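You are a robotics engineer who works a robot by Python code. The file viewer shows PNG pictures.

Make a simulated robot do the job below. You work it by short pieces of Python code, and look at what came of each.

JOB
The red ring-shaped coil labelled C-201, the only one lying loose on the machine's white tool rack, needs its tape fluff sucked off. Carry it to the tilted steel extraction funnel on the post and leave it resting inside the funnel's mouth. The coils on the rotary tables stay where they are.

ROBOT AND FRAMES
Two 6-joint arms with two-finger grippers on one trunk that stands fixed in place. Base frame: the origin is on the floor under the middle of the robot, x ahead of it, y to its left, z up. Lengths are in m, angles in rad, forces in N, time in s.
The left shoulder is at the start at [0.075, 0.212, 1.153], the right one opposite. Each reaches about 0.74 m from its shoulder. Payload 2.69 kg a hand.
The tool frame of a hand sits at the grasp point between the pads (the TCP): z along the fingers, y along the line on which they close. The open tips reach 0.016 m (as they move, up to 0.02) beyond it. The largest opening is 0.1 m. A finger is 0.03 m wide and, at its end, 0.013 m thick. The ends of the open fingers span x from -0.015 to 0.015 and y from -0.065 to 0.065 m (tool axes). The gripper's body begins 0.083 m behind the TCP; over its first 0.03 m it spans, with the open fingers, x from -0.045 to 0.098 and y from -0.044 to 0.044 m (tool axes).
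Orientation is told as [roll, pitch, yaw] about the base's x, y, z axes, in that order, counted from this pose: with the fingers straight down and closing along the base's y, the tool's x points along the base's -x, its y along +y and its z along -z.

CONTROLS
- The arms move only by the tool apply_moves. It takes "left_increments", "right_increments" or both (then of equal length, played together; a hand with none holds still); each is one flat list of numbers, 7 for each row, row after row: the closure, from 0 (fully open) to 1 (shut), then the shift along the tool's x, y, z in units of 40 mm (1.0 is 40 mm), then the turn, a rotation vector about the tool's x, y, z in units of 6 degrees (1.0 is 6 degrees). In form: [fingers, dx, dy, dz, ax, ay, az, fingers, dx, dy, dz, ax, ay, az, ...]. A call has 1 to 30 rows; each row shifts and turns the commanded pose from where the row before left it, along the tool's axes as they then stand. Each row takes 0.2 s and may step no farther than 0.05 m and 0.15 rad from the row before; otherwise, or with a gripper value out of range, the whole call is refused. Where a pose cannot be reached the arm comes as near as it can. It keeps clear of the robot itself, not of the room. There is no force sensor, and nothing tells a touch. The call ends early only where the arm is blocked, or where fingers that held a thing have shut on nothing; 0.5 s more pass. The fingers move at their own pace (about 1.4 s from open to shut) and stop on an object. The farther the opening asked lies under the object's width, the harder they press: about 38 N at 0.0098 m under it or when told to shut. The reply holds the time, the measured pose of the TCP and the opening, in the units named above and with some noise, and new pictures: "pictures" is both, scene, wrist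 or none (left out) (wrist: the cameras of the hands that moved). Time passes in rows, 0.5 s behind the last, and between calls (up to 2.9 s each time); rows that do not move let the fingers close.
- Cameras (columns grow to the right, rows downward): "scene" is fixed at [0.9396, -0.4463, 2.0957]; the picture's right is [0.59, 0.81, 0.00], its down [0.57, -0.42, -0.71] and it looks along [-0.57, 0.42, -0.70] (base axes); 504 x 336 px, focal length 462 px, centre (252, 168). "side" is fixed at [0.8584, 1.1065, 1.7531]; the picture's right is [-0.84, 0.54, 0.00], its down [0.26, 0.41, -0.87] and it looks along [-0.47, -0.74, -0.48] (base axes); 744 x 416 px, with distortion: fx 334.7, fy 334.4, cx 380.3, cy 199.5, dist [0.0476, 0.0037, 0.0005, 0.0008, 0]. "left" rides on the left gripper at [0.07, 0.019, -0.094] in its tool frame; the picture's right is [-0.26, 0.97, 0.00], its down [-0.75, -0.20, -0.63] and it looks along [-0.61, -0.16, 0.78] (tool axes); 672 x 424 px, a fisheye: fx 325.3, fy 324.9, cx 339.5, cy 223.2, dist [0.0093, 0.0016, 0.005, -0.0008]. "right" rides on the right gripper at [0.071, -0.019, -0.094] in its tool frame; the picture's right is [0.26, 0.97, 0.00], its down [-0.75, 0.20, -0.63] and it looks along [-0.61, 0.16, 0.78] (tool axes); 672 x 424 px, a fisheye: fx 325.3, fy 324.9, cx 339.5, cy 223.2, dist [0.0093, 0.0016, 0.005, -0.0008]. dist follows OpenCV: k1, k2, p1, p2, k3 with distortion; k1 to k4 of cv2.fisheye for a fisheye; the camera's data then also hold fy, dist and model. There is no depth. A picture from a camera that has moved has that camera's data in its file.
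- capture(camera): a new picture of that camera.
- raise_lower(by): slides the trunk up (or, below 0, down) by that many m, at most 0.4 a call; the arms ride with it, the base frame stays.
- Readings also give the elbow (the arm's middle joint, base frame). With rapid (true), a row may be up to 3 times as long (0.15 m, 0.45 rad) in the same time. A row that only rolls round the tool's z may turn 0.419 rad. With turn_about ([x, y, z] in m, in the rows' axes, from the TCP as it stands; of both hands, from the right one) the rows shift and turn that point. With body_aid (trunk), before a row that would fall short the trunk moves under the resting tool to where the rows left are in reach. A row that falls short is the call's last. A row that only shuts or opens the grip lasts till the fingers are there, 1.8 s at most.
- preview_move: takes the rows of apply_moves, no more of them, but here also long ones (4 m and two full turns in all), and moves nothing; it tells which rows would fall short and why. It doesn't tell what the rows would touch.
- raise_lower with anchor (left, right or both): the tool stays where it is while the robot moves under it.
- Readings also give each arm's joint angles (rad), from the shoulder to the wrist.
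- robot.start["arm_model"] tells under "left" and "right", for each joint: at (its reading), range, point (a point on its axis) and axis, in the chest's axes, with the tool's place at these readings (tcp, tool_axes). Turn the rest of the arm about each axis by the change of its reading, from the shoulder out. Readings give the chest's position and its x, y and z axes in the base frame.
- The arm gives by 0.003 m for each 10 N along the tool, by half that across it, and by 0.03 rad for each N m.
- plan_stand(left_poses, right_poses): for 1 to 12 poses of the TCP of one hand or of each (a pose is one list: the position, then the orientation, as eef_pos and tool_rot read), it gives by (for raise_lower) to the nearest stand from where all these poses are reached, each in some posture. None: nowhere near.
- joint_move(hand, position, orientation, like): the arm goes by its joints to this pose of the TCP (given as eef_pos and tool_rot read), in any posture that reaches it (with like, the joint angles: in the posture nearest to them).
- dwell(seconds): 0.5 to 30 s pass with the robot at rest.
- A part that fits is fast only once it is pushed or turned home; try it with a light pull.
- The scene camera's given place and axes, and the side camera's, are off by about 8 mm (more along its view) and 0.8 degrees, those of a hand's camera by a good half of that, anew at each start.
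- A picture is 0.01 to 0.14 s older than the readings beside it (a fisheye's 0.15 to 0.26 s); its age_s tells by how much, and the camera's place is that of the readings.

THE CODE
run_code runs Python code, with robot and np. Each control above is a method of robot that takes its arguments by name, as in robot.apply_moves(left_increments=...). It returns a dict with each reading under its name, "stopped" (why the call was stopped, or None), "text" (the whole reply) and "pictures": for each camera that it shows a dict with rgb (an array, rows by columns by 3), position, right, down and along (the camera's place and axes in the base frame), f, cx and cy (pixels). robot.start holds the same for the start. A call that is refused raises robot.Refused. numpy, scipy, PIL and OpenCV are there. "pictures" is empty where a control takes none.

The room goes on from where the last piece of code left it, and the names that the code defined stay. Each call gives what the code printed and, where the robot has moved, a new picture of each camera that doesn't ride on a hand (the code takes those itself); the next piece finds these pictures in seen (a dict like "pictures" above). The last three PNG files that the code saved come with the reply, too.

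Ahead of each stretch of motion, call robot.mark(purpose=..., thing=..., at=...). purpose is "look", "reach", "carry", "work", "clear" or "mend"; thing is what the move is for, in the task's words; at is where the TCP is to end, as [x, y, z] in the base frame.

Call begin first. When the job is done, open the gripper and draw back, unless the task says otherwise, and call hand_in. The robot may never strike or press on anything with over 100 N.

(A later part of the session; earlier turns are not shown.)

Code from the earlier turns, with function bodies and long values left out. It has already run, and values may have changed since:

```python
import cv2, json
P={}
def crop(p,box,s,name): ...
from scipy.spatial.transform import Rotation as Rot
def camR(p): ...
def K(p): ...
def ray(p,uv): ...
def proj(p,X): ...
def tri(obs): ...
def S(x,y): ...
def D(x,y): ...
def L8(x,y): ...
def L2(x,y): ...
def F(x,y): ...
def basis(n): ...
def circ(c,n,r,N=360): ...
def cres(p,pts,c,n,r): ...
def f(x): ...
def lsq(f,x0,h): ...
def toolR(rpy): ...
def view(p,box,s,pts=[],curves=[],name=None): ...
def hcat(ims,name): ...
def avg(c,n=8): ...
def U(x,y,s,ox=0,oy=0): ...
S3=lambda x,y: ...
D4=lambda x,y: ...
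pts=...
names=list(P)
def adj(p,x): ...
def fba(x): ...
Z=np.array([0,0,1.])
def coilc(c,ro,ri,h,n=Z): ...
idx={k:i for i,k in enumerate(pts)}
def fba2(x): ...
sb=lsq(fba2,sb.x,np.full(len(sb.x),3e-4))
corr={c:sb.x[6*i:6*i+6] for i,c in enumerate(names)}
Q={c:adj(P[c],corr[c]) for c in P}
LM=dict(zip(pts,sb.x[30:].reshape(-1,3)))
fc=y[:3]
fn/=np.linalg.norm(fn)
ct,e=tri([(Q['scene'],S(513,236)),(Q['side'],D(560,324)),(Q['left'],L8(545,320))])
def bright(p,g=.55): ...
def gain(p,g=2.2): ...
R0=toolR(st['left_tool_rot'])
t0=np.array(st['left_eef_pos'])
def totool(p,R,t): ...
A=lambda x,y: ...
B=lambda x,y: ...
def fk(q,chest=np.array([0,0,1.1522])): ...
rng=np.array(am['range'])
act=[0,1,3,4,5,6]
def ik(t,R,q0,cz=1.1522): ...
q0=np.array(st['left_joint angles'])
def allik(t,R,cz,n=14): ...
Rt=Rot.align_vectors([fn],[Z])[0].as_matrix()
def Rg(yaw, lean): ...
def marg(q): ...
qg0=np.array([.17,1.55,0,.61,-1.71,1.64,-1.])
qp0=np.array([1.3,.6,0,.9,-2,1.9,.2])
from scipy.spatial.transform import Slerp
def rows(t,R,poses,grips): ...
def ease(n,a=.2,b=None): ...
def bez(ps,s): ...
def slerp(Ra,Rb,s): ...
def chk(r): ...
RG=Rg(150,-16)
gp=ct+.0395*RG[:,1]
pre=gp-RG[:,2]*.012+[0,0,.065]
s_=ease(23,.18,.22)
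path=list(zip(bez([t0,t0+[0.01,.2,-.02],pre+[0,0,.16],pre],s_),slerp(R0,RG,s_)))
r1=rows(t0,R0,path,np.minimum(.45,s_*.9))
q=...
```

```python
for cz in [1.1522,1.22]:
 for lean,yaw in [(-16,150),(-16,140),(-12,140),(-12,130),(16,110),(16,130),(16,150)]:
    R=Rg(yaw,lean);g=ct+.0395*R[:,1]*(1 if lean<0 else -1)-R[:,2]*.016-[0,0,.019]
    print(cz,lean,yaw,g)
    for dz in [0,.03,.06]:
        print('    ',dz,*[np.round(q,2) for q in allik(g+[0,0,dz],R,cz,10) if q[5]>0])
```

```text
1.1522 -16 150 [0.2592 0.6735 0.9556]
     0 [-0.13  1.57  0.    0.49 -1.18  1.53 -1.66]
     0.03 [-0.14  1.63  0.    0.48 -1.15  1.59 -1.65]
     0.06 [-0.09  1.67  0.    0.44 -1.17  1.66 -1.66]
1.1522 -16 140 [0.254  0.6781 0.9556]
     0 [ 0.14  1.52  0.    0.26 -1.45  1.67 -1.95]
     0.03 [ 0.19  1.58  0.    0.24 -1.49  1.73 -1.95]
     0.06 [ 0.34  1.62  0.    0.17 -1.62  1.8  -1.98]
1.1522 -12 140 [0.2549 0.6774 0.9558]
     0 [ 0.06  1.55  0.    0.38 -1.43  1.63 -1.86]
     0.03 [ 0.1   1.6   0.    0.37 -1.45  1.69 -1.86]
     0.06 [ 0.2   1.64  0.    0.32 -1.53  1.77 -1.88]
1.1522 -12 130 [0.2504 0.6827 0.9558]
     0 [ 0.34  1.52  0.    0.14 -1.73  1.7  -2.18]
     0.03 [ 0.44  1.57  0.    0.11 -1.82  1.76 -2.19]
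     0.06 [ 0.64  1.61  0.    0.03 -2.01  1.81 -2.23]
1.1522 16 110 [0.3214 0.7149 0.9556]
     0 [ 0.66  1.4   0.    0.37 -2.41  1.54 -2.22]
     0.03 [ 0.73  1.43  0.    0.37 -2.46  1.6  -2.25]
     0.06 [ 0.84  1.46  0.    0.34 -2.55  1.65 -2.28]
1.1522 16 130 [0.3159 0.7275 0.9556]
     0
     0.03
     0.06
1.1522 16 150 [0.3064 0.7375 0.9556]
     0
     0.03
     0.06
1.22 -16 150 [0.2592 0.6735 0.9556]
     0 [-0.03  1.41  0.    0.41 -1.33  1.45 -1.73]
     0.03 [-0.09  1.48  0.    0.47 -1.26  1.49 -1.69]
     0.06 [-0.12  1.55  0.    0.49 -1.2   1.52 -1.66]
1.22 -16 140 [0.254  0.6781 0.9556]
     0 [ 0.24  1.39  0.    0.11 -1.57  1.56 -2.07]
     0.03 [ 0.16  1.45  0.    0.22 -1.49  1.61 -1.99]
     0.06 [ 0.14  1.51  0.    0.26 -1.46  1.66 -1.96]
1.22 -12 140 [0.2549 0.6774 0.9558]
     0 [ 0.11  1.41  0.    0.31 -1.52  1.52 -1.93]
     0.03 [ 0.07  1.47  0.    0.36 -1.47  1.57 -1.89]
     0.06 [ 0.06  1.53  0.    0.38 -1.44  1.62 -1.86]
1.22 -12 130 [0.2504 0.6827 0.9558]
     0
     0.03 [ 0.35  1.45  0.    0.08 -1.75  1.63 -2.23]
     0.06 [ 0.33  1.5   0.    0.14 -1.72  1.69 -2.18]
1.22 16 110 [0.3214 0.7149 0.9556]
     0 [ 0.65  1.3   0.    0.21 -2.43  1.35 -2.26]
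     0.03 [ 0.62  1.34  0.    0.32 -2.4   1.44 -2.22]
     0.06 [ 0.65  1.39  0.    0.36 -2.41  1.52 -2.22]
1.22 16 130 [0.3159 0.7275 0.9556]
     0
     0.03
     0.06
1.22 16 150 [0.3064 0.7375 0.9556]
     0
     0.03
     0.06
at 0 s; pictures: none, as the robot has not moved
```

```python
def jac(q):
    t,R,_=fk(q);J=[]
    for i in act:
        d=q.copy();d[i]+=1e-5;a,b,_=fk(d);J.append(np.r_[a-t,.2*Rot.from_matrix(b@R.T).as_rotvec()]/1e-5)
    J=np.array(J).T;return round(np.sign(np.linalg.det(J))*np.linalg.svd(J)[1][-1],4)
qg0=np.array([-.1,1.6,0,.5,-1.2,1.6,-1.66])
for lean in [-12,-15,-18]:
  for yaw in [145,150,155,160,170]:
    R=Rg(yaw,lean);g=ct+.0395*R[:,1]-R[:,2]*.016-[0,0,.019];o=[]
    for dz in [0,.07]:
        q,e=ik(g+[0,0,dz],R,qg0);o+=[np.round(q,2),round(e,4),jac(q)]
    print(lean,yaw,*o)
RG=Rg(152,-15);gp=ct+.0395*RG[:,1]-RG[:,2]*.016-[0,0,.019];pre=gp+[0,0,.065]
qpre,e=ik(pre,RG,qg0)
for u in np.linspace(0,1,11):
    q=q0+(qpre-q0)*u;t,R,ps=fk(q);print(t,R[:,2],jac(q))
```

```text
-12 145 [-0.03  1.56  0.    0.46 -1.34  1.58 -1.73] 0.0 -0.0202 [ 0.11  1.67  0.    0.38 -1.42  1.74 -1.74] 0.0 -0.0133
-12 150 [-0.11  1.58  0.    0.53 -1.26  1.53 -1.6 ] 0.0 -0.0212 [-0.03  1.7   0.    0.46 -1.28  1.68 -1.62] 0.0 -0.013
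-12 155 [-0.18  1.6   0.    0.59 -1.2   1.48 -1.49] 0.0 -0.0214 [-0.16  1.73  0.    0.53 -1.15  1.62 -1.5 ] 0.0 -0.0115
-12 160 [-0.24  1.62  0.    0.65 -1.15  1.43 -1.38] 0.0 -0.0212 [-0.3   1.77  0.    0.59 -1.01  1.54 -1.39] 0.0 -0.0084
-12 170 [-0.33  1.65  0.    0.73 -1.08  1.34 -1.16] 0.0 -0.02 [-0.56  1.85  0.    0.67 -0.76  1.41 -1.22] 0.0018 0.0
-15 145 [-0.02  1.55  0.    0.41 -1.31  1.6  -1.78] 0.0 -0.0185 [ 0.14  1.66  0.    0.32 -1.41  1.76 -1.79] 0.0 -0.012
-15 150 [-0.13  1.57  0.    0.5  -1.2   1.53 -1.65] 0.0 -0.02 [-0.05  1.69  0.    0.43 -1.21  1.68 -1.65] 0.0 -0.0122
-15 155 [-0.22  1.59  0.    0.58 -1.11  1.46 -1.53] 0.0 -0.0204 [-0.24  1.73  0.    0.52 -1.03  1.59 -1.53] 0.0 -0.01
-15 160 [-0.31  1.62  0.    0.65 -1.04  1.4  -1.41] 0.0 -0.0199 [-0.53  1.81  0.    0.61 -0.74  1.46 -1.45] 0.0 -0.0029
-15 170 [-0.46  1.67  0.    0.76 -0.91  1.26 -1.2 ] 0.0 -0.0167 [-0.6   1.84  0.    0.66 -0.68  1.39 -1.27] 0.005 0.0
-18 145 [ 0.01  1.53  0.    0.34 -1.29  1.62 -1.83] 0.0 -0.0162 [ 0.19  1.64  0.    0.25 -1.43  1.78 -1.85] 0.0 -0.0101
-18 150 [-0.13  1.56  0.    0.46 -1.15  1.54 -1.69] 0.0 -0.0189 [-0.06  1.68  0.    0.39 -1.17  1.69 -1.68] 0.0 -0.0115
-18 155 [-0.25  1.58  0.    0.56 -1.04  1.45 -1.57] 0.0 -0.0196 [-0.31  1.73  0.    0.51 -0.92  1.57 -1.56] 0.0 -0.009
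-18 160 [-0.37  1.62  0.    0.65 -0.94  1.37 -1.45] 0.0 -0.0189 [-0.68  1.83  0.    0.62 -0.55  1.42 -1.51] 0.0011 0.0
-18 170 [-0.59  1.7   0.    0.8  -0.74  1.18 -1.27] 0.0 -0.0129 [-0.65  1.84  0.    0.64 -0.59  1.38 -1.31] 0.0078 0.0
[0.2707 0.2873 1.241 ] [ 0.0011 -0.0003 -1.    ] 0.083
[0.2985 0.3168 1.2453] [ 0.0717 -0.0511 -0.9961] 0.0747
[0.3227 0.3513 1.2449] [ 0.136  -0.0927 -0.9864] 0.0652
[0.3421 0.3904 1.2389] [ 0.1924 -0.1234 -0.9735] 0.0547
[0.3557 0.433  1.2265] [ 0.2393 -0.1425 -0.9604] 0.0435
[0.3624 0.478  1.2072] [ 0.2748 -0.1506 -0.9496] 0.0318
[0.3609 0.5236 1.1809] [ 0.297  -0.1496 -0.9431] 0.0201
[0.3505 0.5679 1.1481] [ 0.3043 -0.1424 -0.9419] 0.009
[0.3304 0.6089 1.1096] [ 0.2955 -0.1325 -0.9461] -0.0006
[0.3004 0.6445 1.0665] [ 0.2701 -0.1242 -0.9548] -0.0079
[0.2606 0.6726 1.0206] [ 0.2285 -0.1215 -0.9659] -0.0121
at 0 s; pictures: none, as the robot has not moved
```

```python
RG=Rg(150,-15);gp=ct+.0395*RG[:,1]-RG[:,2]*.016-[0,0,.019];pre=gp+[0,0,.07]
qpre,e=ik(pre,RG,qg0);print(qpre,e,jac(qpre))
def rpy(R): return [float(v) for v in Rot.from_matrix(R@np.diag([-1,1,-1.])).as_euler('xyz')]
fl=lambda v:[float(x) for x in v]
robot.mark(purpose='reach',thing='red ring-shaped coil C-201',at=fl(pre))
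res=robot.joint_move(hand='left',position=fl(pre),orientation=rpy(RG),like=fl(qpre))
print(res['text'])
def shot(c,n=4): return adj(avg(c,n),corr[c])
W1=shot('left');S1=shot('scene');D1=shot('side')
cv=coilc(ct,.0525,.03,.028)
view(W1,(0,0,672,424),2,curves=cv,name='a.png')
```

```text
[-0.0508  1.6908  0.      0.4263 -1.2147  1.6842 -1.6495] 5.456205214267799e-11 -0.0122
time_s: 2.5
left_eef_pos: [0.259, 0.6726, 1.0257]
left_tool_rot: [0.0, 0.261, 2.623]
left_grip_width: 0.1
left_joint angles: [-0.075, 1.695, 0.0, 0.435, -1.19, 1.677, -1.646]
left_elbow: [0.0946, 0.4982, 1.1857]
right_eef_pos: [0.2786, -0.4322, 1.24]
right_tool_rot: [-0.003, 0.0, 0.002]
right_grip_width: 0.0998
right_joint angles: [0.41, 2.379, 0.0, 1.723, 2.438, -1.848, 0.232]
right_elbow: [0.0485, -0.4109, 1.3592]
trunk travel left (down, up): [-0.71, 0.23]
chest position: [0.0001, 0.0004, 1.1522]
chest axes: [[1.0, 0.0001, -0.0002], [-0.0001, 1.0, 0.0001], [0.0002, -0.0001, 1.0]]
at 3 s; pictures: scene, side, a.png
```

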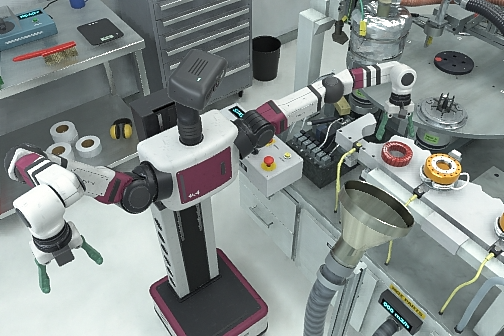

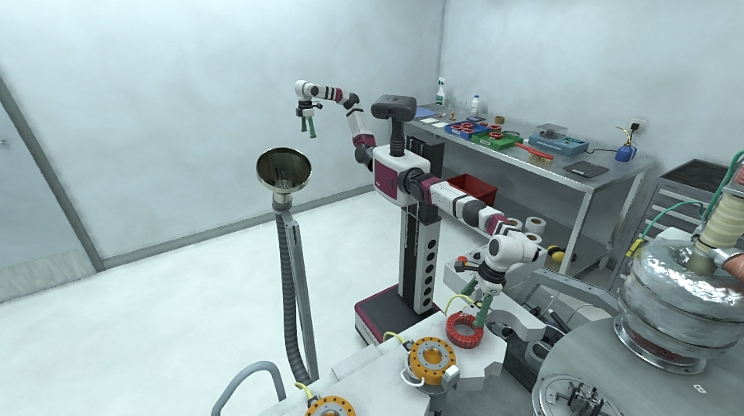

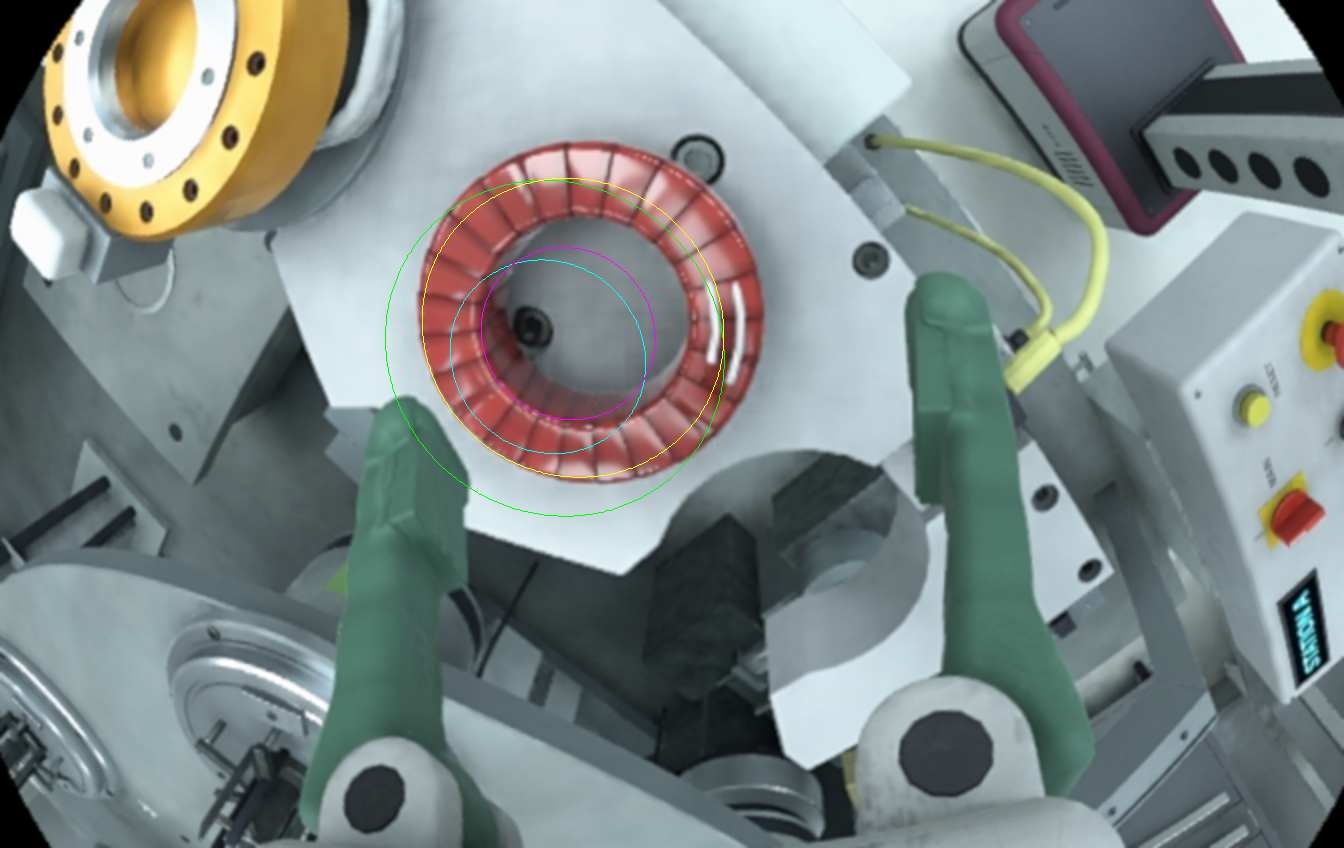

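```python
hcat([view(Q['scene'],(330,80,480,200),5),view(S1,(330,80,480,200),5)],'a.png')
hcat([view(Q['side'],(400,270,550,400),5),view(D1,(400,270,550,400),5)],'b.png')
view(W1,(190,50,460,260),5,pts=[LM['bolt'],LM['bolt2']],name='c.png')
```

```text
at 3 s; pictures: a.png, b.png, c.png
```

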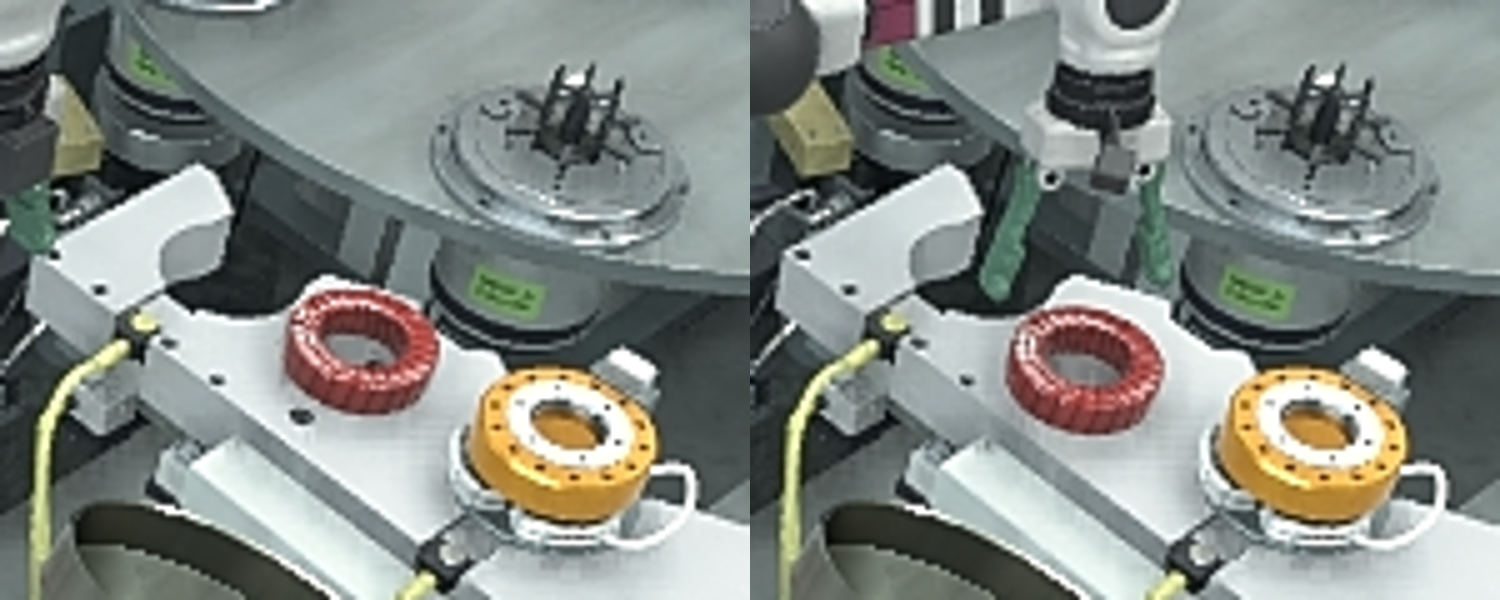

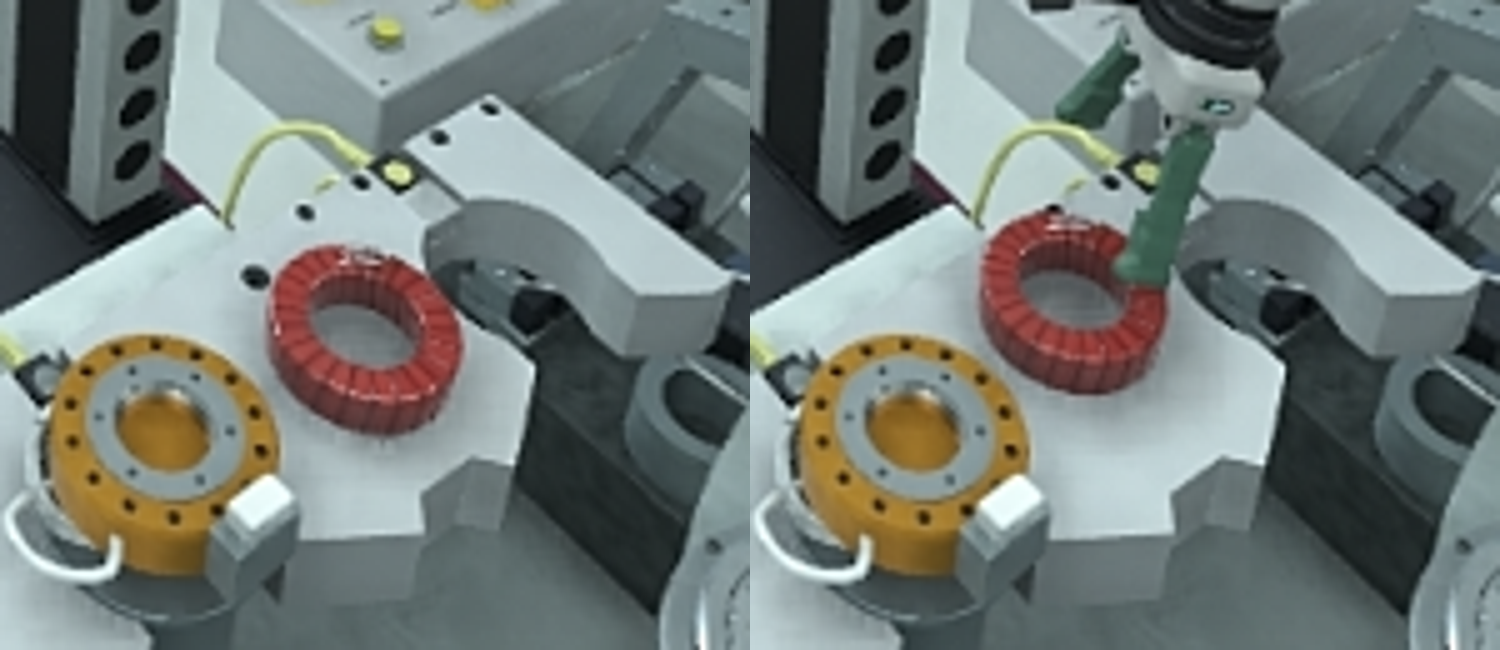

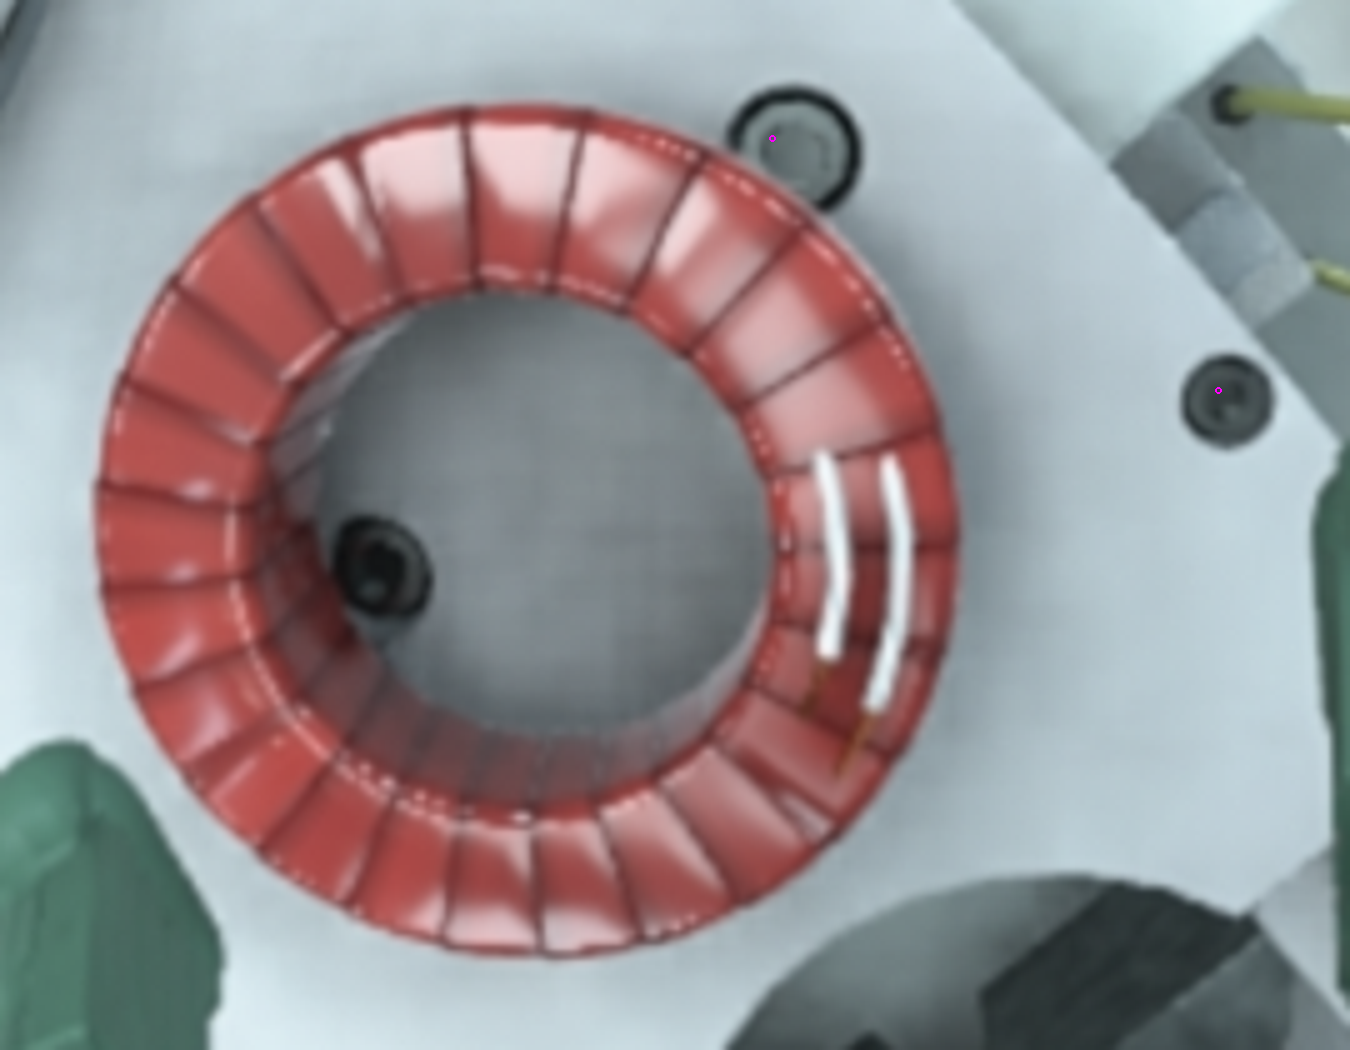

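```python
W1raw=avg('left',8)
C5=lambda x,y:U(x,y,5,190,50)
extra=[('bolt',C5(794,152)),('bolt2',C5(1227,401)),('bolt4',L2(1045,497)),('ybtn',L2(1256,409)),('estop',None)][:4]
def fba3(x):
    X=x[30:].reshape(-1,3);w=adj(W1raw,x[12:18])
    return np.concatenate([fba2(x)]+[(proj(w,X[idx[k]])[0]-u)/1. for k,u in extra])
sb=lsq(fba3,sb.x,np.full(len(sb.x),3e-4));print(sb.cost,sb.fun[-8:])
corr={c:sb.x[6*i:6*i+6] for i,c in enumerate(names)};print(corr)
Q={c:adj(P[c],corr[c]) for c in P}
LM=dict(zip(pts,sb.x[30:].reshape(-1,3)));print({k:LM[k] for k in ['bolt','bolt2','bolt3','bolt4']})
y=sb.x[24:30];fc=y[:3];fn=np.array([y[3],y[4],1]);fn/=np.linalg.norm(fn);fr=y[5];print(fc,fn,fr)
W1=adj(W1raw,corr['left']);S1=shot('scene');D1=shot('side')
def redmask(p):
    a=p['rgb'].astype(float);return (a[...,0]-(a[...,1]+a[...,2])/2)
def contour(p,c,rad,th=14):
    u=proj(p,c)[0];m=cv2.resize(redmask(p),None,fx=4,fy=4,interpolation=cv2.INTER_CUBIC)>th
    yy,xx=np.mgrid[:m.shape[0],:m.shape[1]];m&=np.hypot(xx/4-u[0],yy/4-u[1])<rad
    cs,_=cv2.findContours(m.astype(np.uint8),cv2.RETR_EXTERNAL,cv2.CHAIN_APPROX_NONE)
    c=max(cs,key=cv2.contourArea)[:,0];return (c[::len(c)//50]+.5)/4-.5
def coilpts(c,ro,h,n=Z,e=.004):
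    return np.concatenate([circ(c-n*z,n,r,120) for r,z in [(ro-e,0),(ro-.3*e,.3*e),(ro,e),(ro,h-e),(ro-.3*e,h-.3*e),(ro-e,h)]])
def sres(p,cont,X):
    hull=cv2.convexHull(proj(p,X).astype(np.float32))
    return np.array([cv2.pointPolygonTest(hull,(float(u[0]),float(u[1])),True) for u in cont])
c1=ct+[0,-.02,0]
outer=[C5(*a) for a in [(95,500),(120,380),(175,283),(250,198),(352,135),(466,105),(588,110),(710,148),(808,218),(888,318),(940,430),(959,545),(943,655),(893,762),(835,840),(738,907),(645,943),(543,958),(445,948),(348,912),(262,858),(188,788),(133,690),(101,595)]]
cS=contour(S1,c1,24)
zr=np.mean([LM[k][2] for k in ['bolt','bolt2']])
def f(x):
    X=coilpts(x[:3],x[3],x[2]-zr);return np.r_[sres(W1,outer,X),sres(S1,cS,X)-x[4]]
s2=lsq(f,np.r_[c1,.052,0],[3e-4]*4+[.1]);print(s2.x,zr,np.abs(s2.fun).max())
c1=s2.x[:3];ro=s2.x[3];hh=c1[2]-zr
cv=coilc(c1-[0,0,.003],ro,.031,hh-.006)
hcat([view(S1,(372,128,422,178),9,curves=cv),view(D1,(441,306,491,356),9,curves=cv),view(W1,(195,55,395,255),3,curves=cv)],'a.png')
```

```text
19.56117762963425 [-0.3419 -0.2191  0.0922  0.0228  0.1094  0.3792  0.1342 -0.1026]
{'scene': array([ 0.002 ,  0.0018,  0.0218, -0.0145,  0.0012,  0.0041]), 'side': array([ 0.0042,  0.0001,  0.0042, -0.0049,  0.0066, -0.0001]), 'left': array([ 0.0016, -0.0006, -0.0038,  0.0006,  0.0058,  0.0038]), 'right': array([ 0.0011, -0.0009, -0.0008,  0.0025,  0.0032,  0.001 ])}
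{'bolt': array([0.2948, 0.6349, 0.931 ]), 'bolt2': array([0.2341, 0.6155, 0.9307]), 'bolt3': array([0.1859, 0.616 , 0.929 ]), 'bolt4': array([0.1151, 0.6164, 0.9302])}
[0.5833 0.15   1.334 ] [0.0123 0.4876 0.873 ] 0.08046514411227444
[ 0.2832  0.695   0.9447  0.0566 -0.7782] 0.9308565833533657 4.096965191800184
at 3 s; pictures: a.png
```

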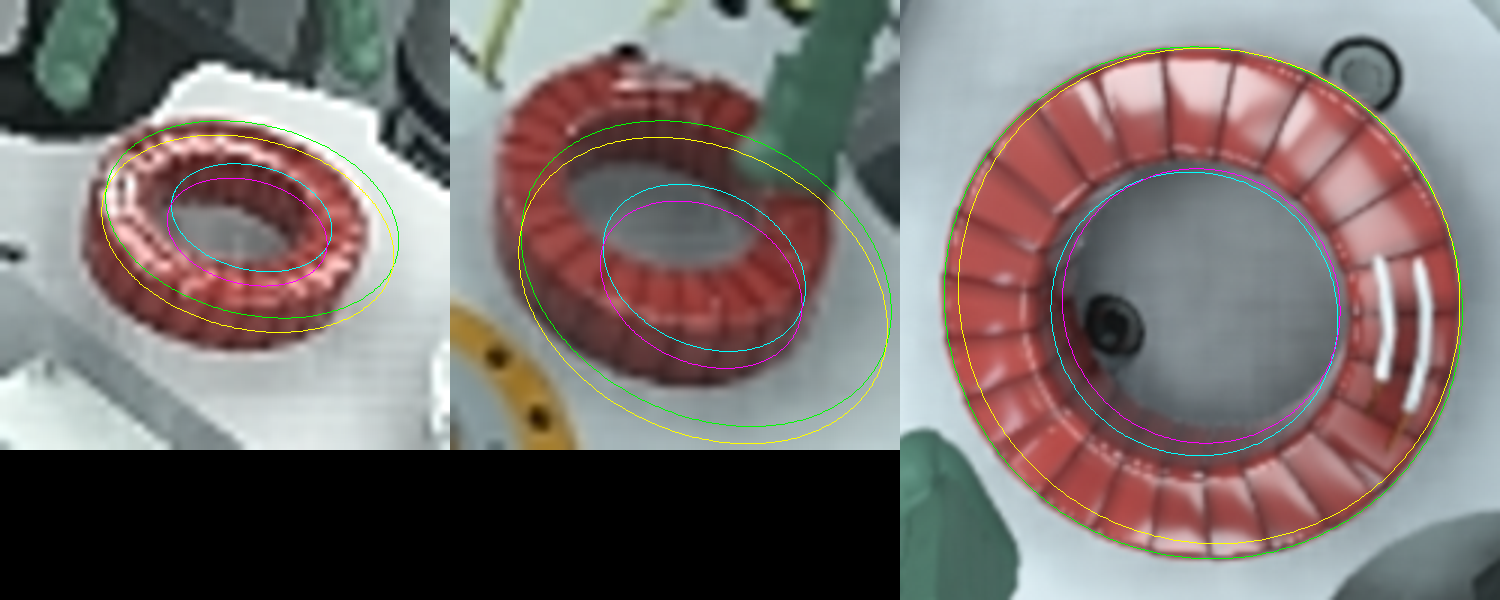

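```python
cS=[U(x,y,9,372,128) for x,y in [(82,245),(90,185),(115,148),(160,124),(215,118),(280,131),(335,165),(365,210),(367,250),(345,305),(300,340),(240,352),(170,340),(110,300)]]
cD=[U(x-450,y,9,441,306) for x,y in [(496,200),(500,140),(530,92),(590,62),(700,70),(750,100),(832,230),(822,295),(785,352),(730,380),(675,386),(600,365),(535,315),(503,260)]]
def f(x):
    X=coilpts(x[:3],x[3],x[4]);return np.r_[sres(W1,outer,X),2*sres(S1,cS,X),2*sres(D1,cD,X)]
s2=lsq(f,np.r_[ct+[0,-.02,0],.052,.028],[3e-4]*5);print(s2.x,zr,np.abs(s2.fun).max())
c1=s2.x[:3];ro=s2.x[3];hh=s2.x[4]
inner=[C5(*a) for a in [(252,520),(275,425),(350,332),(410,302),(485,290),(555,293),(625,313),(688,357),(738,410),(768,478),(776,552),(768,622),(745,685),(708,735),(655,775),(595,797),(525,805),(455,798),(335,722),(275,635)]]
s3=lsq(lambda x:cres(W1,inner,np.r_[x[:2],c1[2]-.003],Z,x[2]),np.r_[c1[:2],.03],[3e-4]*3);print(s3.x);ri=s3.x[2]
cv=coilc(c1-[0,0,.003],ro,ri,hh-.006)
hcat([view(S1,(372,128,422,178),9,curves=cv),view(D1,(441,306,491,356),9,curves=cv),view(W1,(195,55,395,255),3,curves=cv)],'a.png')
for yaw in [135,140,145,150]:
    R=Rg(yaw,-15);g=c1+.0405*R[:,1]-R[:,2]*.018-[0,0,.019];o=[]
    for dz in [0,.04,.07]:
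        q,e=ik(g+[0,0,dz],R,qg0);o+=[np.round(q,2),round(e,4),jac(q)]
    print(yaw,g,*o)
```

```text
[0.2844 0.6843 0.9768 0.0474 0.0523] 0.9308565833533657 7.679279527647568
[0.2841 0.6848 0.0286]
135 [0.2525 0.6589 0.9752] [-0.19  1.62  0.    0.54 -1.14  1.61 -1.87] 0.0 -0.0177 [-0.16  1.7   0.    0.49 -1.12  1.69 -1.88] 0.0 -0.0126 [-0.04  1.73  0.    0.42 -1.22  1.79 -1.89] 0.0 -0.0104
140 [0.2548 0.6562 0.9752] [-0.33  1.66  0.    0.62 -1.    1.52 -1.76] 0.0 -0.0161 [-0.4   1.76  0.    0.59 -0.88  1.58 -1.78] 0.0 -0.0081 [-0.37  1.8   0.    0.53 -0.89  1.66 -1.79] 0.0 -0.0047
145 [0.2574 0.6537 0.9752] [-0.48  1.71  0.    0.71 -0.85  1.42 -1.67] 0.0 -0.0123 [-0.67  1.84  0.    0.67 -0.61  1.46 -1.73] 0.002 0.0 [-0.55  1.85  0.    0.57 -0.71  1.58 -1.72] 0.0031 0.0
150 [0.2601 0.6515 0.9752] [-0.8   1.82  0.    0.81 -0.52  1.26 -1.65] 0.0001 -0.0 [-0.66  1.84  0.    0.68 -0.62  1.44 -1.63] 0.0055 0.0 [-0.54  1.85  0.    0.58 -0.71  1.57 -1.62] 0.0067 0.0
at 3 s; pictures: a.png
```

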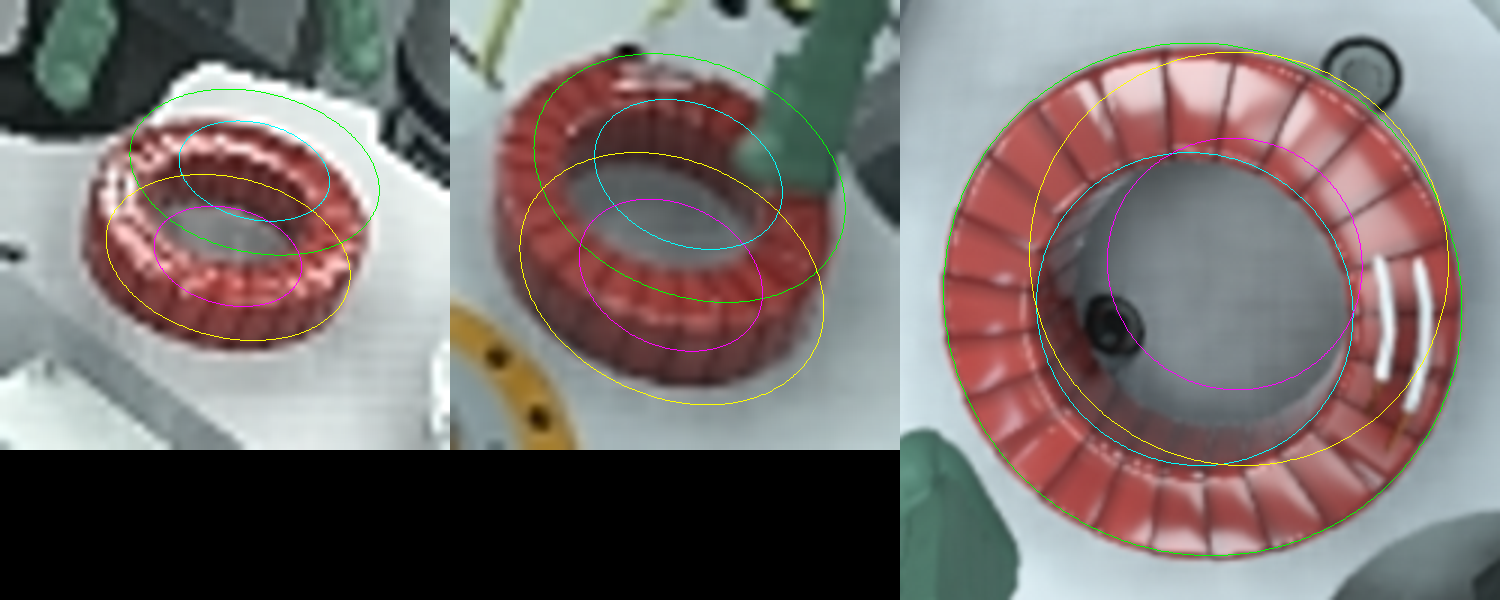

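```python
def f(x):
    X=coilpts(x[:3],x[3],x[4]);return np.r_[sres(S1,cS,X),sres(D1,cD,X)]
s2=lsq(f,np.r_[ct+[0,-.02,0],.052,.028],[3e-4]*5);print('fixed',s2.x,np.abs(s2.fun).max())
def f(x):
    X=coilpts(x[:3],.052,.028);return sres(W1,outer,X)
s3=lsq(f,ct+[0,-.02,0],[3e-4]*3);print('wrist',s3.x,np.abs(s3.fun).max())
ims=[]
for c,box,sc in [('left',(195,55,425,255),2),('scene',(372,128,422,178),8),('side',(441,306,491,356),8)]:
    for i in range(5):
        r=robot.capture(camera=c);p=r['pictures'][c]
        m=redmask(p)[box[1]:box[3],box[0]:box[2]]>25;a=p['rgb'][box[1]:box[3],box[0]:box[2]].astype(float);m&=np.abs(a[...,1]-a[...,2])<25
        yy,xx=np.nonzero(m);print(c,r.get('time_s'),p['age_s'],xx.mean().round(2),yy.mean().round(2))
    ims.append(view(adj(p,corr[c]),box,sc,curves=coilc(s2.x[:3],.052,.03,.028)))
hcat(ims,'a.png');print(r['text'])
```

```text
fixed [0.284  0.6758 0.9612 0.052  0.0317] 0.5223312814021204
wrist [0.2838 0.6905 0.961 ] 1.1733996752169662
left None 0.215 97.56 101.7
left None 0.215 97.34 100.51
left None 0.215 97.25 100.72
left None 0.215 97.41 100.54
left None 0.215 97.33 100.45
scene None 0.033 24.72 25.55
scene None 0.033 24.7 25.57
scene None 0.033 24.71 25.61
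scene None 0.033 24.67 25.58
scene None 0.033 24.73 25.58
side None 0.04 21.77 24.54
side None 0.04 21.81 24.51
side None 0.04 21.75 24.53
side None 0.04 21.78 24.55
side None 0.04 21.75 24.53
taken
at 3 s; pictures: a.png
```

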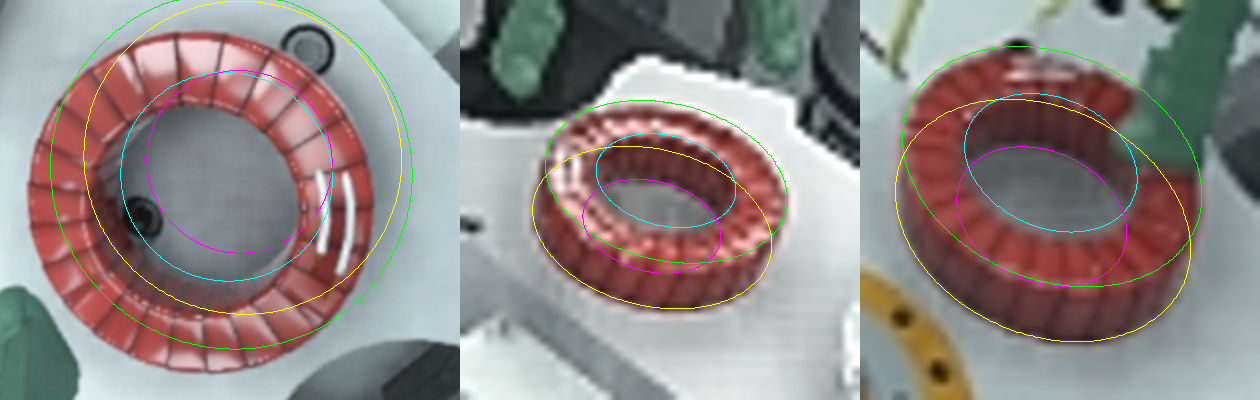

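```python
robot.mark(purpose='reach',thing='red ring-shaped coil C-201',at=fl(pre))
res=robot.apply_moves(left_increments=[.45,0,0,0,0,0,0])
print(res['text'])
W2=shot('left');S2=shot('scene');D2_=shot('side')
cv=coilc(s2.x[:3],.052,.03,.03)
hcat([view(S2,(365,120,435,190),8,curves=cv),view(D2_,(430,290,500,360),8,curves=cv)],'a.png')
view(W2,(0,0,672,424),2,curves=cv,name='b.png')
```

```text
time_s: 3.7
left_eef_pos: [0.2593, 0.673, 1.0256]
left_tool_rot: [-0.002, 0.259, 2.622]
left_grip_width: 0.0551
left_joint angles: [-0.066, 1.695, 0.0, 0.433, -1.199, 1.677, -1.646]
left_elbow: [0.0933, 0.4992, 1.1886]
right_eef_pos: [0.2785, -0.432, 1.2401]
right_tool_rot: [-0.003, 0.0, 0.002]
right_grip_width: 0.0998
right_joint angles: [0.408, 2.381, 0.0, 1.721, 2.438, -1.847, 0.23]
right_elbow: [0.0495, -0.4104, 1.3601]
left joints allow a turn about the tool's z of: [1.222, -4.538]
trunk travel left (down, up): [-0.71, 0.23]
chest position: [0.0, 0.0006, 1.1522]
chest axes: [[1.0, 0.0, -0.0001], [0.0, 1.0, -0.0001], [0.0001, 0.0001, 1.0]]
at 4 s; pictures: scene, side, a.png, b.png
```

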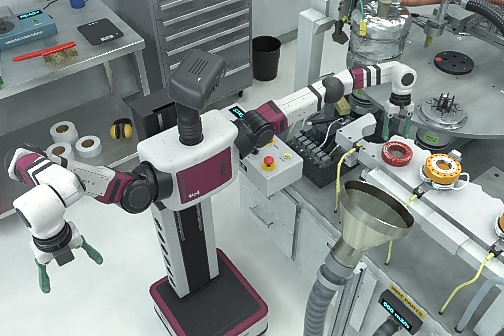

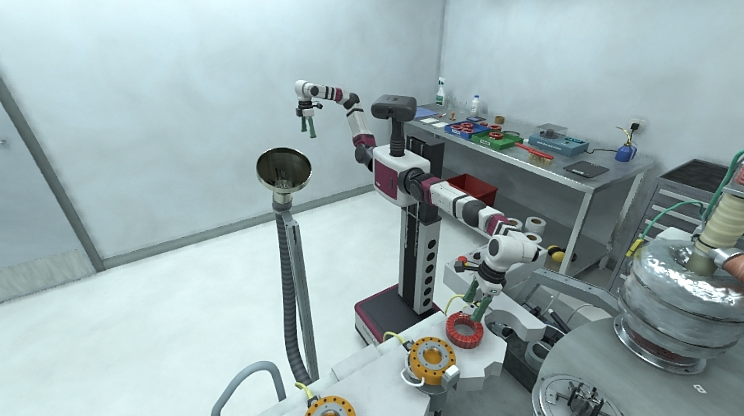

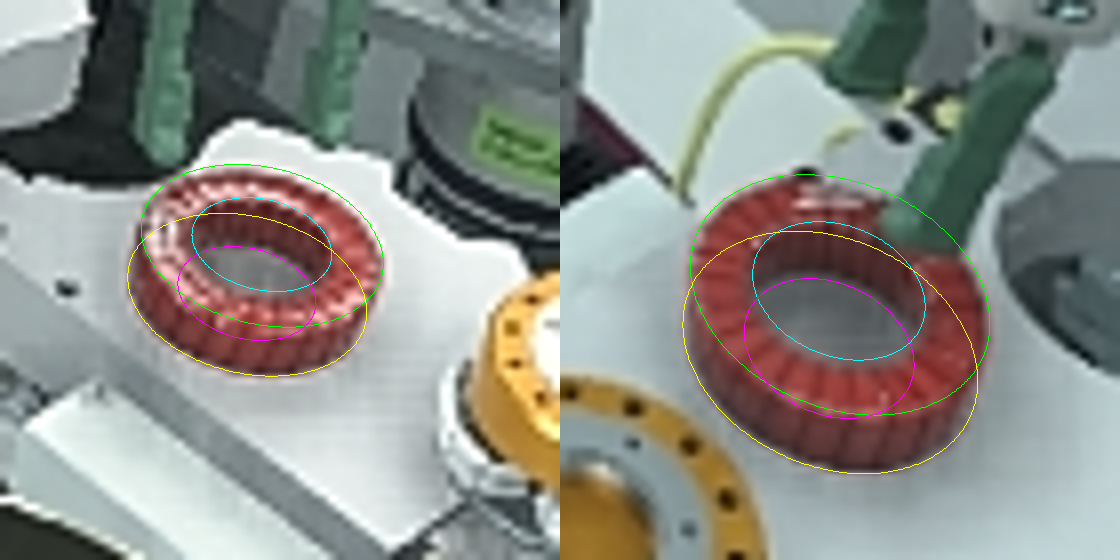

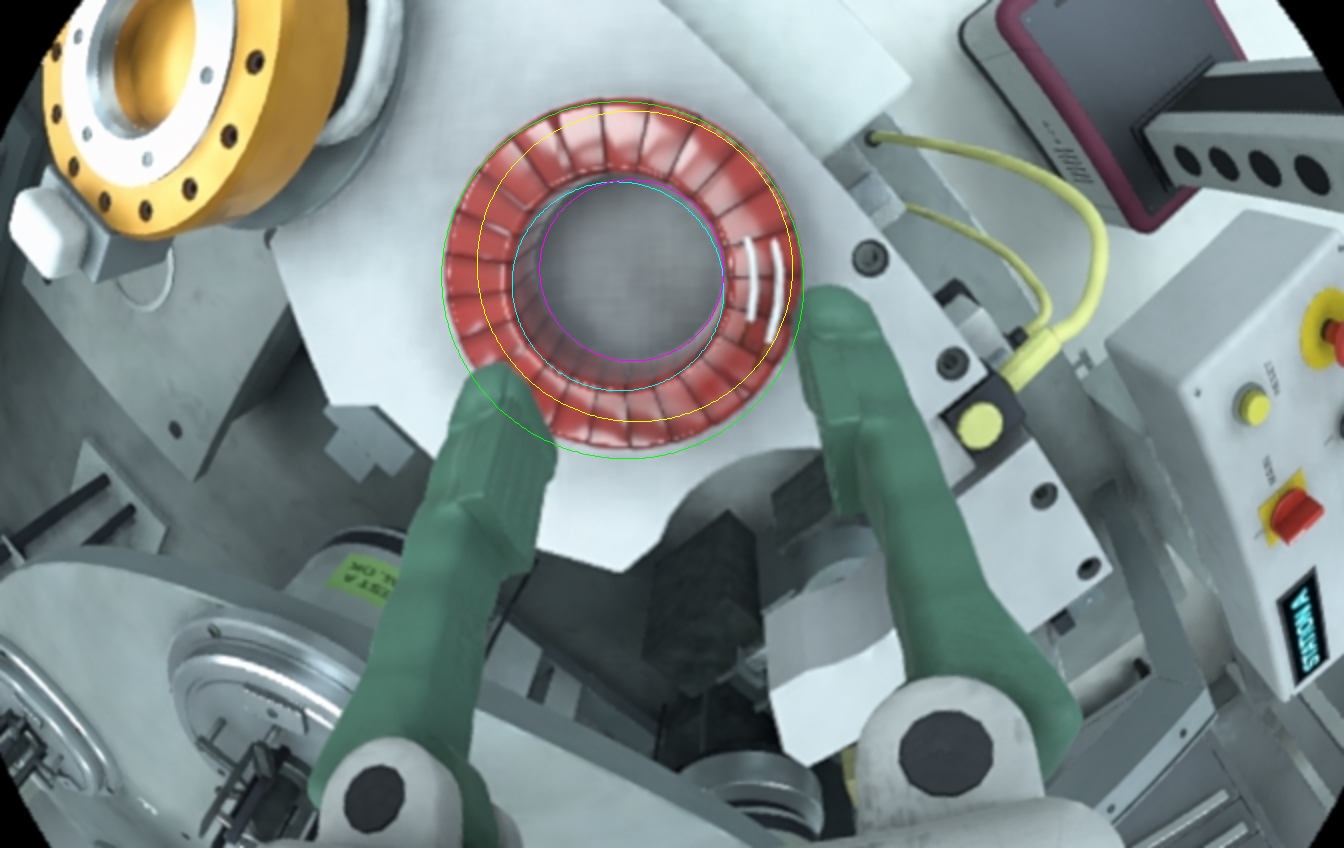

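```python
outer=[L2(*a) for a in [(445,265),(455,213),(478,172),(514,137),(556,111),(602,98),(652,100),(700,116),(741,146),(774,187),(795,232),(800,280),(778,358),(753,394),(714,425),(676,441),(633,448),(592,444),(459,338),(449,300)]]
cS=[U(x,y,8,365,120) for x,y in [(134,278),(143,225),(168,192),(205,172),(250,168),(310,180),(358,210),(381,250),(380,290),(362,335),(325,365),(270,376),(205,363),(155,325)]]
cD=[U(x-560,y,8,430,290) for x,y in [(689,305),(693,250),(720,208),(770,181),(870,188),(988,330),(979,388),(947,440),(900,467),(850,473),(780,453),(722,408),(695,358)]]
def f(x):
    X=coilpts(x[:3],x[3],x[4]);return np.r_[sres(W2,outer,X),2*sres(S2,cS,X),2*sres(D2_,cD,X)]
s2=lsq(f,s2.x,[3e-4]*5);print(s2.x,zr,np.abs(s2.fun).max())
c1=s2.x[:3];ro=s2.x[3];hh=c1[2]-zr;ri=.031
for yaw in [115,120,125,130,135,140]:
    R=Rg(yaw,-15);g=c1+.040*R[:,1]-R[:,2]*.018-[0,0,.020];o=[]
    for dz in [0,.04]:
        q,e=ik(g+[0,0,dz],R,qg0);o+=[np.round(q,2),round(e,4),jac(q)]
    print(yaw,g,*o)
```

```text
[0.2854 0.6751 0.9617 0.0517 0.0316] 0.9308565833533657 1.8230183049594795
115 [0.2472 0.6624 0.9591] [ 0.21  1.53  0.    0.26 -1.59  1.78 -2.36] 0.0 -0.0142 [ 0.32  1.59  0.    0.22 -1.68  1.86 -2.37] 0.0 -0.0113
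120 [0.2484 0.6591 0.9591] [ 0.06  1.55  0.    0.38 -1.42  1.73 -2.2 ] 0.0 -0.0181 [ 0.13  1.61  0.    0.35 -1.46  1.81 -2.2 ] 0.0 -0.0148
125 [0.2499 0.656  0.9591] [-0.07  1.57  0.    0.48 -1.28  1.66 -2.06] 0.0 -0.0199 [-0.04  1.64  0.    0.45 -1.27  1.74 -2.06] 0.0 -0.0157
130 [0.2517 0.6529 0.9591] [-0.19  1.6   0.    0.57 -1.16  1.59 -1.94] 0.0 -0.0202 [-0.21  1.68  0.    0.55 -1.09  1.66 -1.94] 0.0 -0.0144
135 [0.2538 0.6501 0.9591] [-0.31  1.63  0.    0.65 -1.04  1.51 -1.83] 0.0 -0.0191 [-0.42  1.73  0.    0.64 -0.89  1.55 -1.84] 0.0 -0.0102
140 [0.2561 0.6474 0.9591] [-0.44  1.67  0.    0.73 -0.91  1.42 -1.74] 0.0 -0.0164 [-0.72  1.83  0.    0.72 -0.58  1.41 -1.81] 0.0013 0.0
at 4 s; pictures: none, as the robot has not moved
```

```python
tc,Rc=pre.copy(),RG.copy()
RG=Rg(128,-15);gp=c1+.040*RG[:,1]-RG[:,2]*.018-[0,0,.020]
lat=np.r_[ease(5,.35),1,1,1,1];dn=ease(9,.35,.35)
path=[(np.r_[tc[:2]+(gp-tc)[:2]*l,tc[2]+(gp-tc)[2]*d],R) for l,d,R in zip(lat,dn,slerp(Rc,RG,lat))]
q=np.array(res['left_joint angles'])
for t,R in path:
    q,e=ik(t,R,q);print(t,np.round(q,2),round(e,4),jac(q))
r=rows(tc,Rc,path,.45);chk(r)
pv=robot.preview_move(left_increments=r);print(pv['text'])
if 'short' not in pv['text'] or 'no row' in pv['text'].lower():
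    robot.mark(purpose='reach',thing='red ring-shaped coil C-201',at=fl(gp))
    res=robot.apply_moves(left_increments=r);print(res['text']);tc,Rc=path[-1]
    W3=shot('left');S3_=shot('scene');D3=shot('side');cv=coilc(c1,ro,ri,hh)
    hcat([view(S3_,(365,120,435,190),8,curves=cv),view(D3,(430,290,500,360),8,curves=cv)],'a.png')
    view(W3,(0,0,672,424),2,curves=cv,name='b.png')
```

```text
[0.2587 0.6717 1.0238] [-0.06  1.69  0.    0.43 -1.21  1.69 -1.68] 0.0 -0.0124
[0.2565 0.6667 1.0184] [-0.08  1.68  0.    0.45 -1.19  1.69 -1.77] 0.0 -0.0129
[0.2539 0.6608 1.0094] [-0.12  1.67  0.    0.48 -1.17  1.69 -1.87] 0.0 -0.0139
[0.2517 0.6558 0.998 ] [-0.14  1.66  0.    0.51 -1.17  1.69 -1.96] 0.0 -0.0153
[0.251  0.6541 0.9867] [-0.15  1.64  0.    0.52 -1.17  1.67 -1.99] 0.0 -0.0167
[0.251  0.6541 0.9753] [-0.15  1.62  0.    0.53 -1.18  1.65 -1.99] 0.0 -0.0182
[0.251  0.6541 0.9663] [-0.15  1.6   0.    0.53 -1.19  1.63 -1.99] 0.0 -0.0194
[0.251  0.6541 0.9609] [-0.14  1.59  0.    0.53 -1.2   1.62 -1.99] 0.0 -0.02
[0.251  0.6541 0.9591] [-0.14  1.58  0.    0.53 -1.21  1.62 -1.99] 0.0 -0.0203
rows 9 max step 0.012617560861624194 0.11686117600309867
every row is in reach
time_s: 5.9
left_eef_pos: [0.2507, 0.6549, 0.9589]
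left_tool_rot: [0.003, 0.259, 2.231]
left_grip_width: 0.0551
left_joint angles: [-0.136, 1.583, 0.0, 0.531, -1.215, 1.627, -1.993]
left_elbow: [0.0827, 0.5011, 1.1545]
right_eef_pos: [0.2785, -0.4319, 1.2401]
right_tool_rot: [-0.003, 0.0, 0.002]
right_grip_width: 0.0998
right_joint angles: [0.408, 2.381, 0.0, 1.723, 2.438, -1.847, 0.23]
right_elbow: [0.0495, -0.4104, 1.3601]
left joints allow a turn about the tool's z of: [0.873, -4.887]
trunk travel left (down, up): [-0.71, 0.23]
chest position: [0.0, 0.0006, 1.1522]
chest axes: [[1.0, 0.0, 0.0], [0.0, 1.0, -0.0001], [0.0, 0.0001, 1.0]]
at 6 s; pictures: scene, side, a.png, b.png
```

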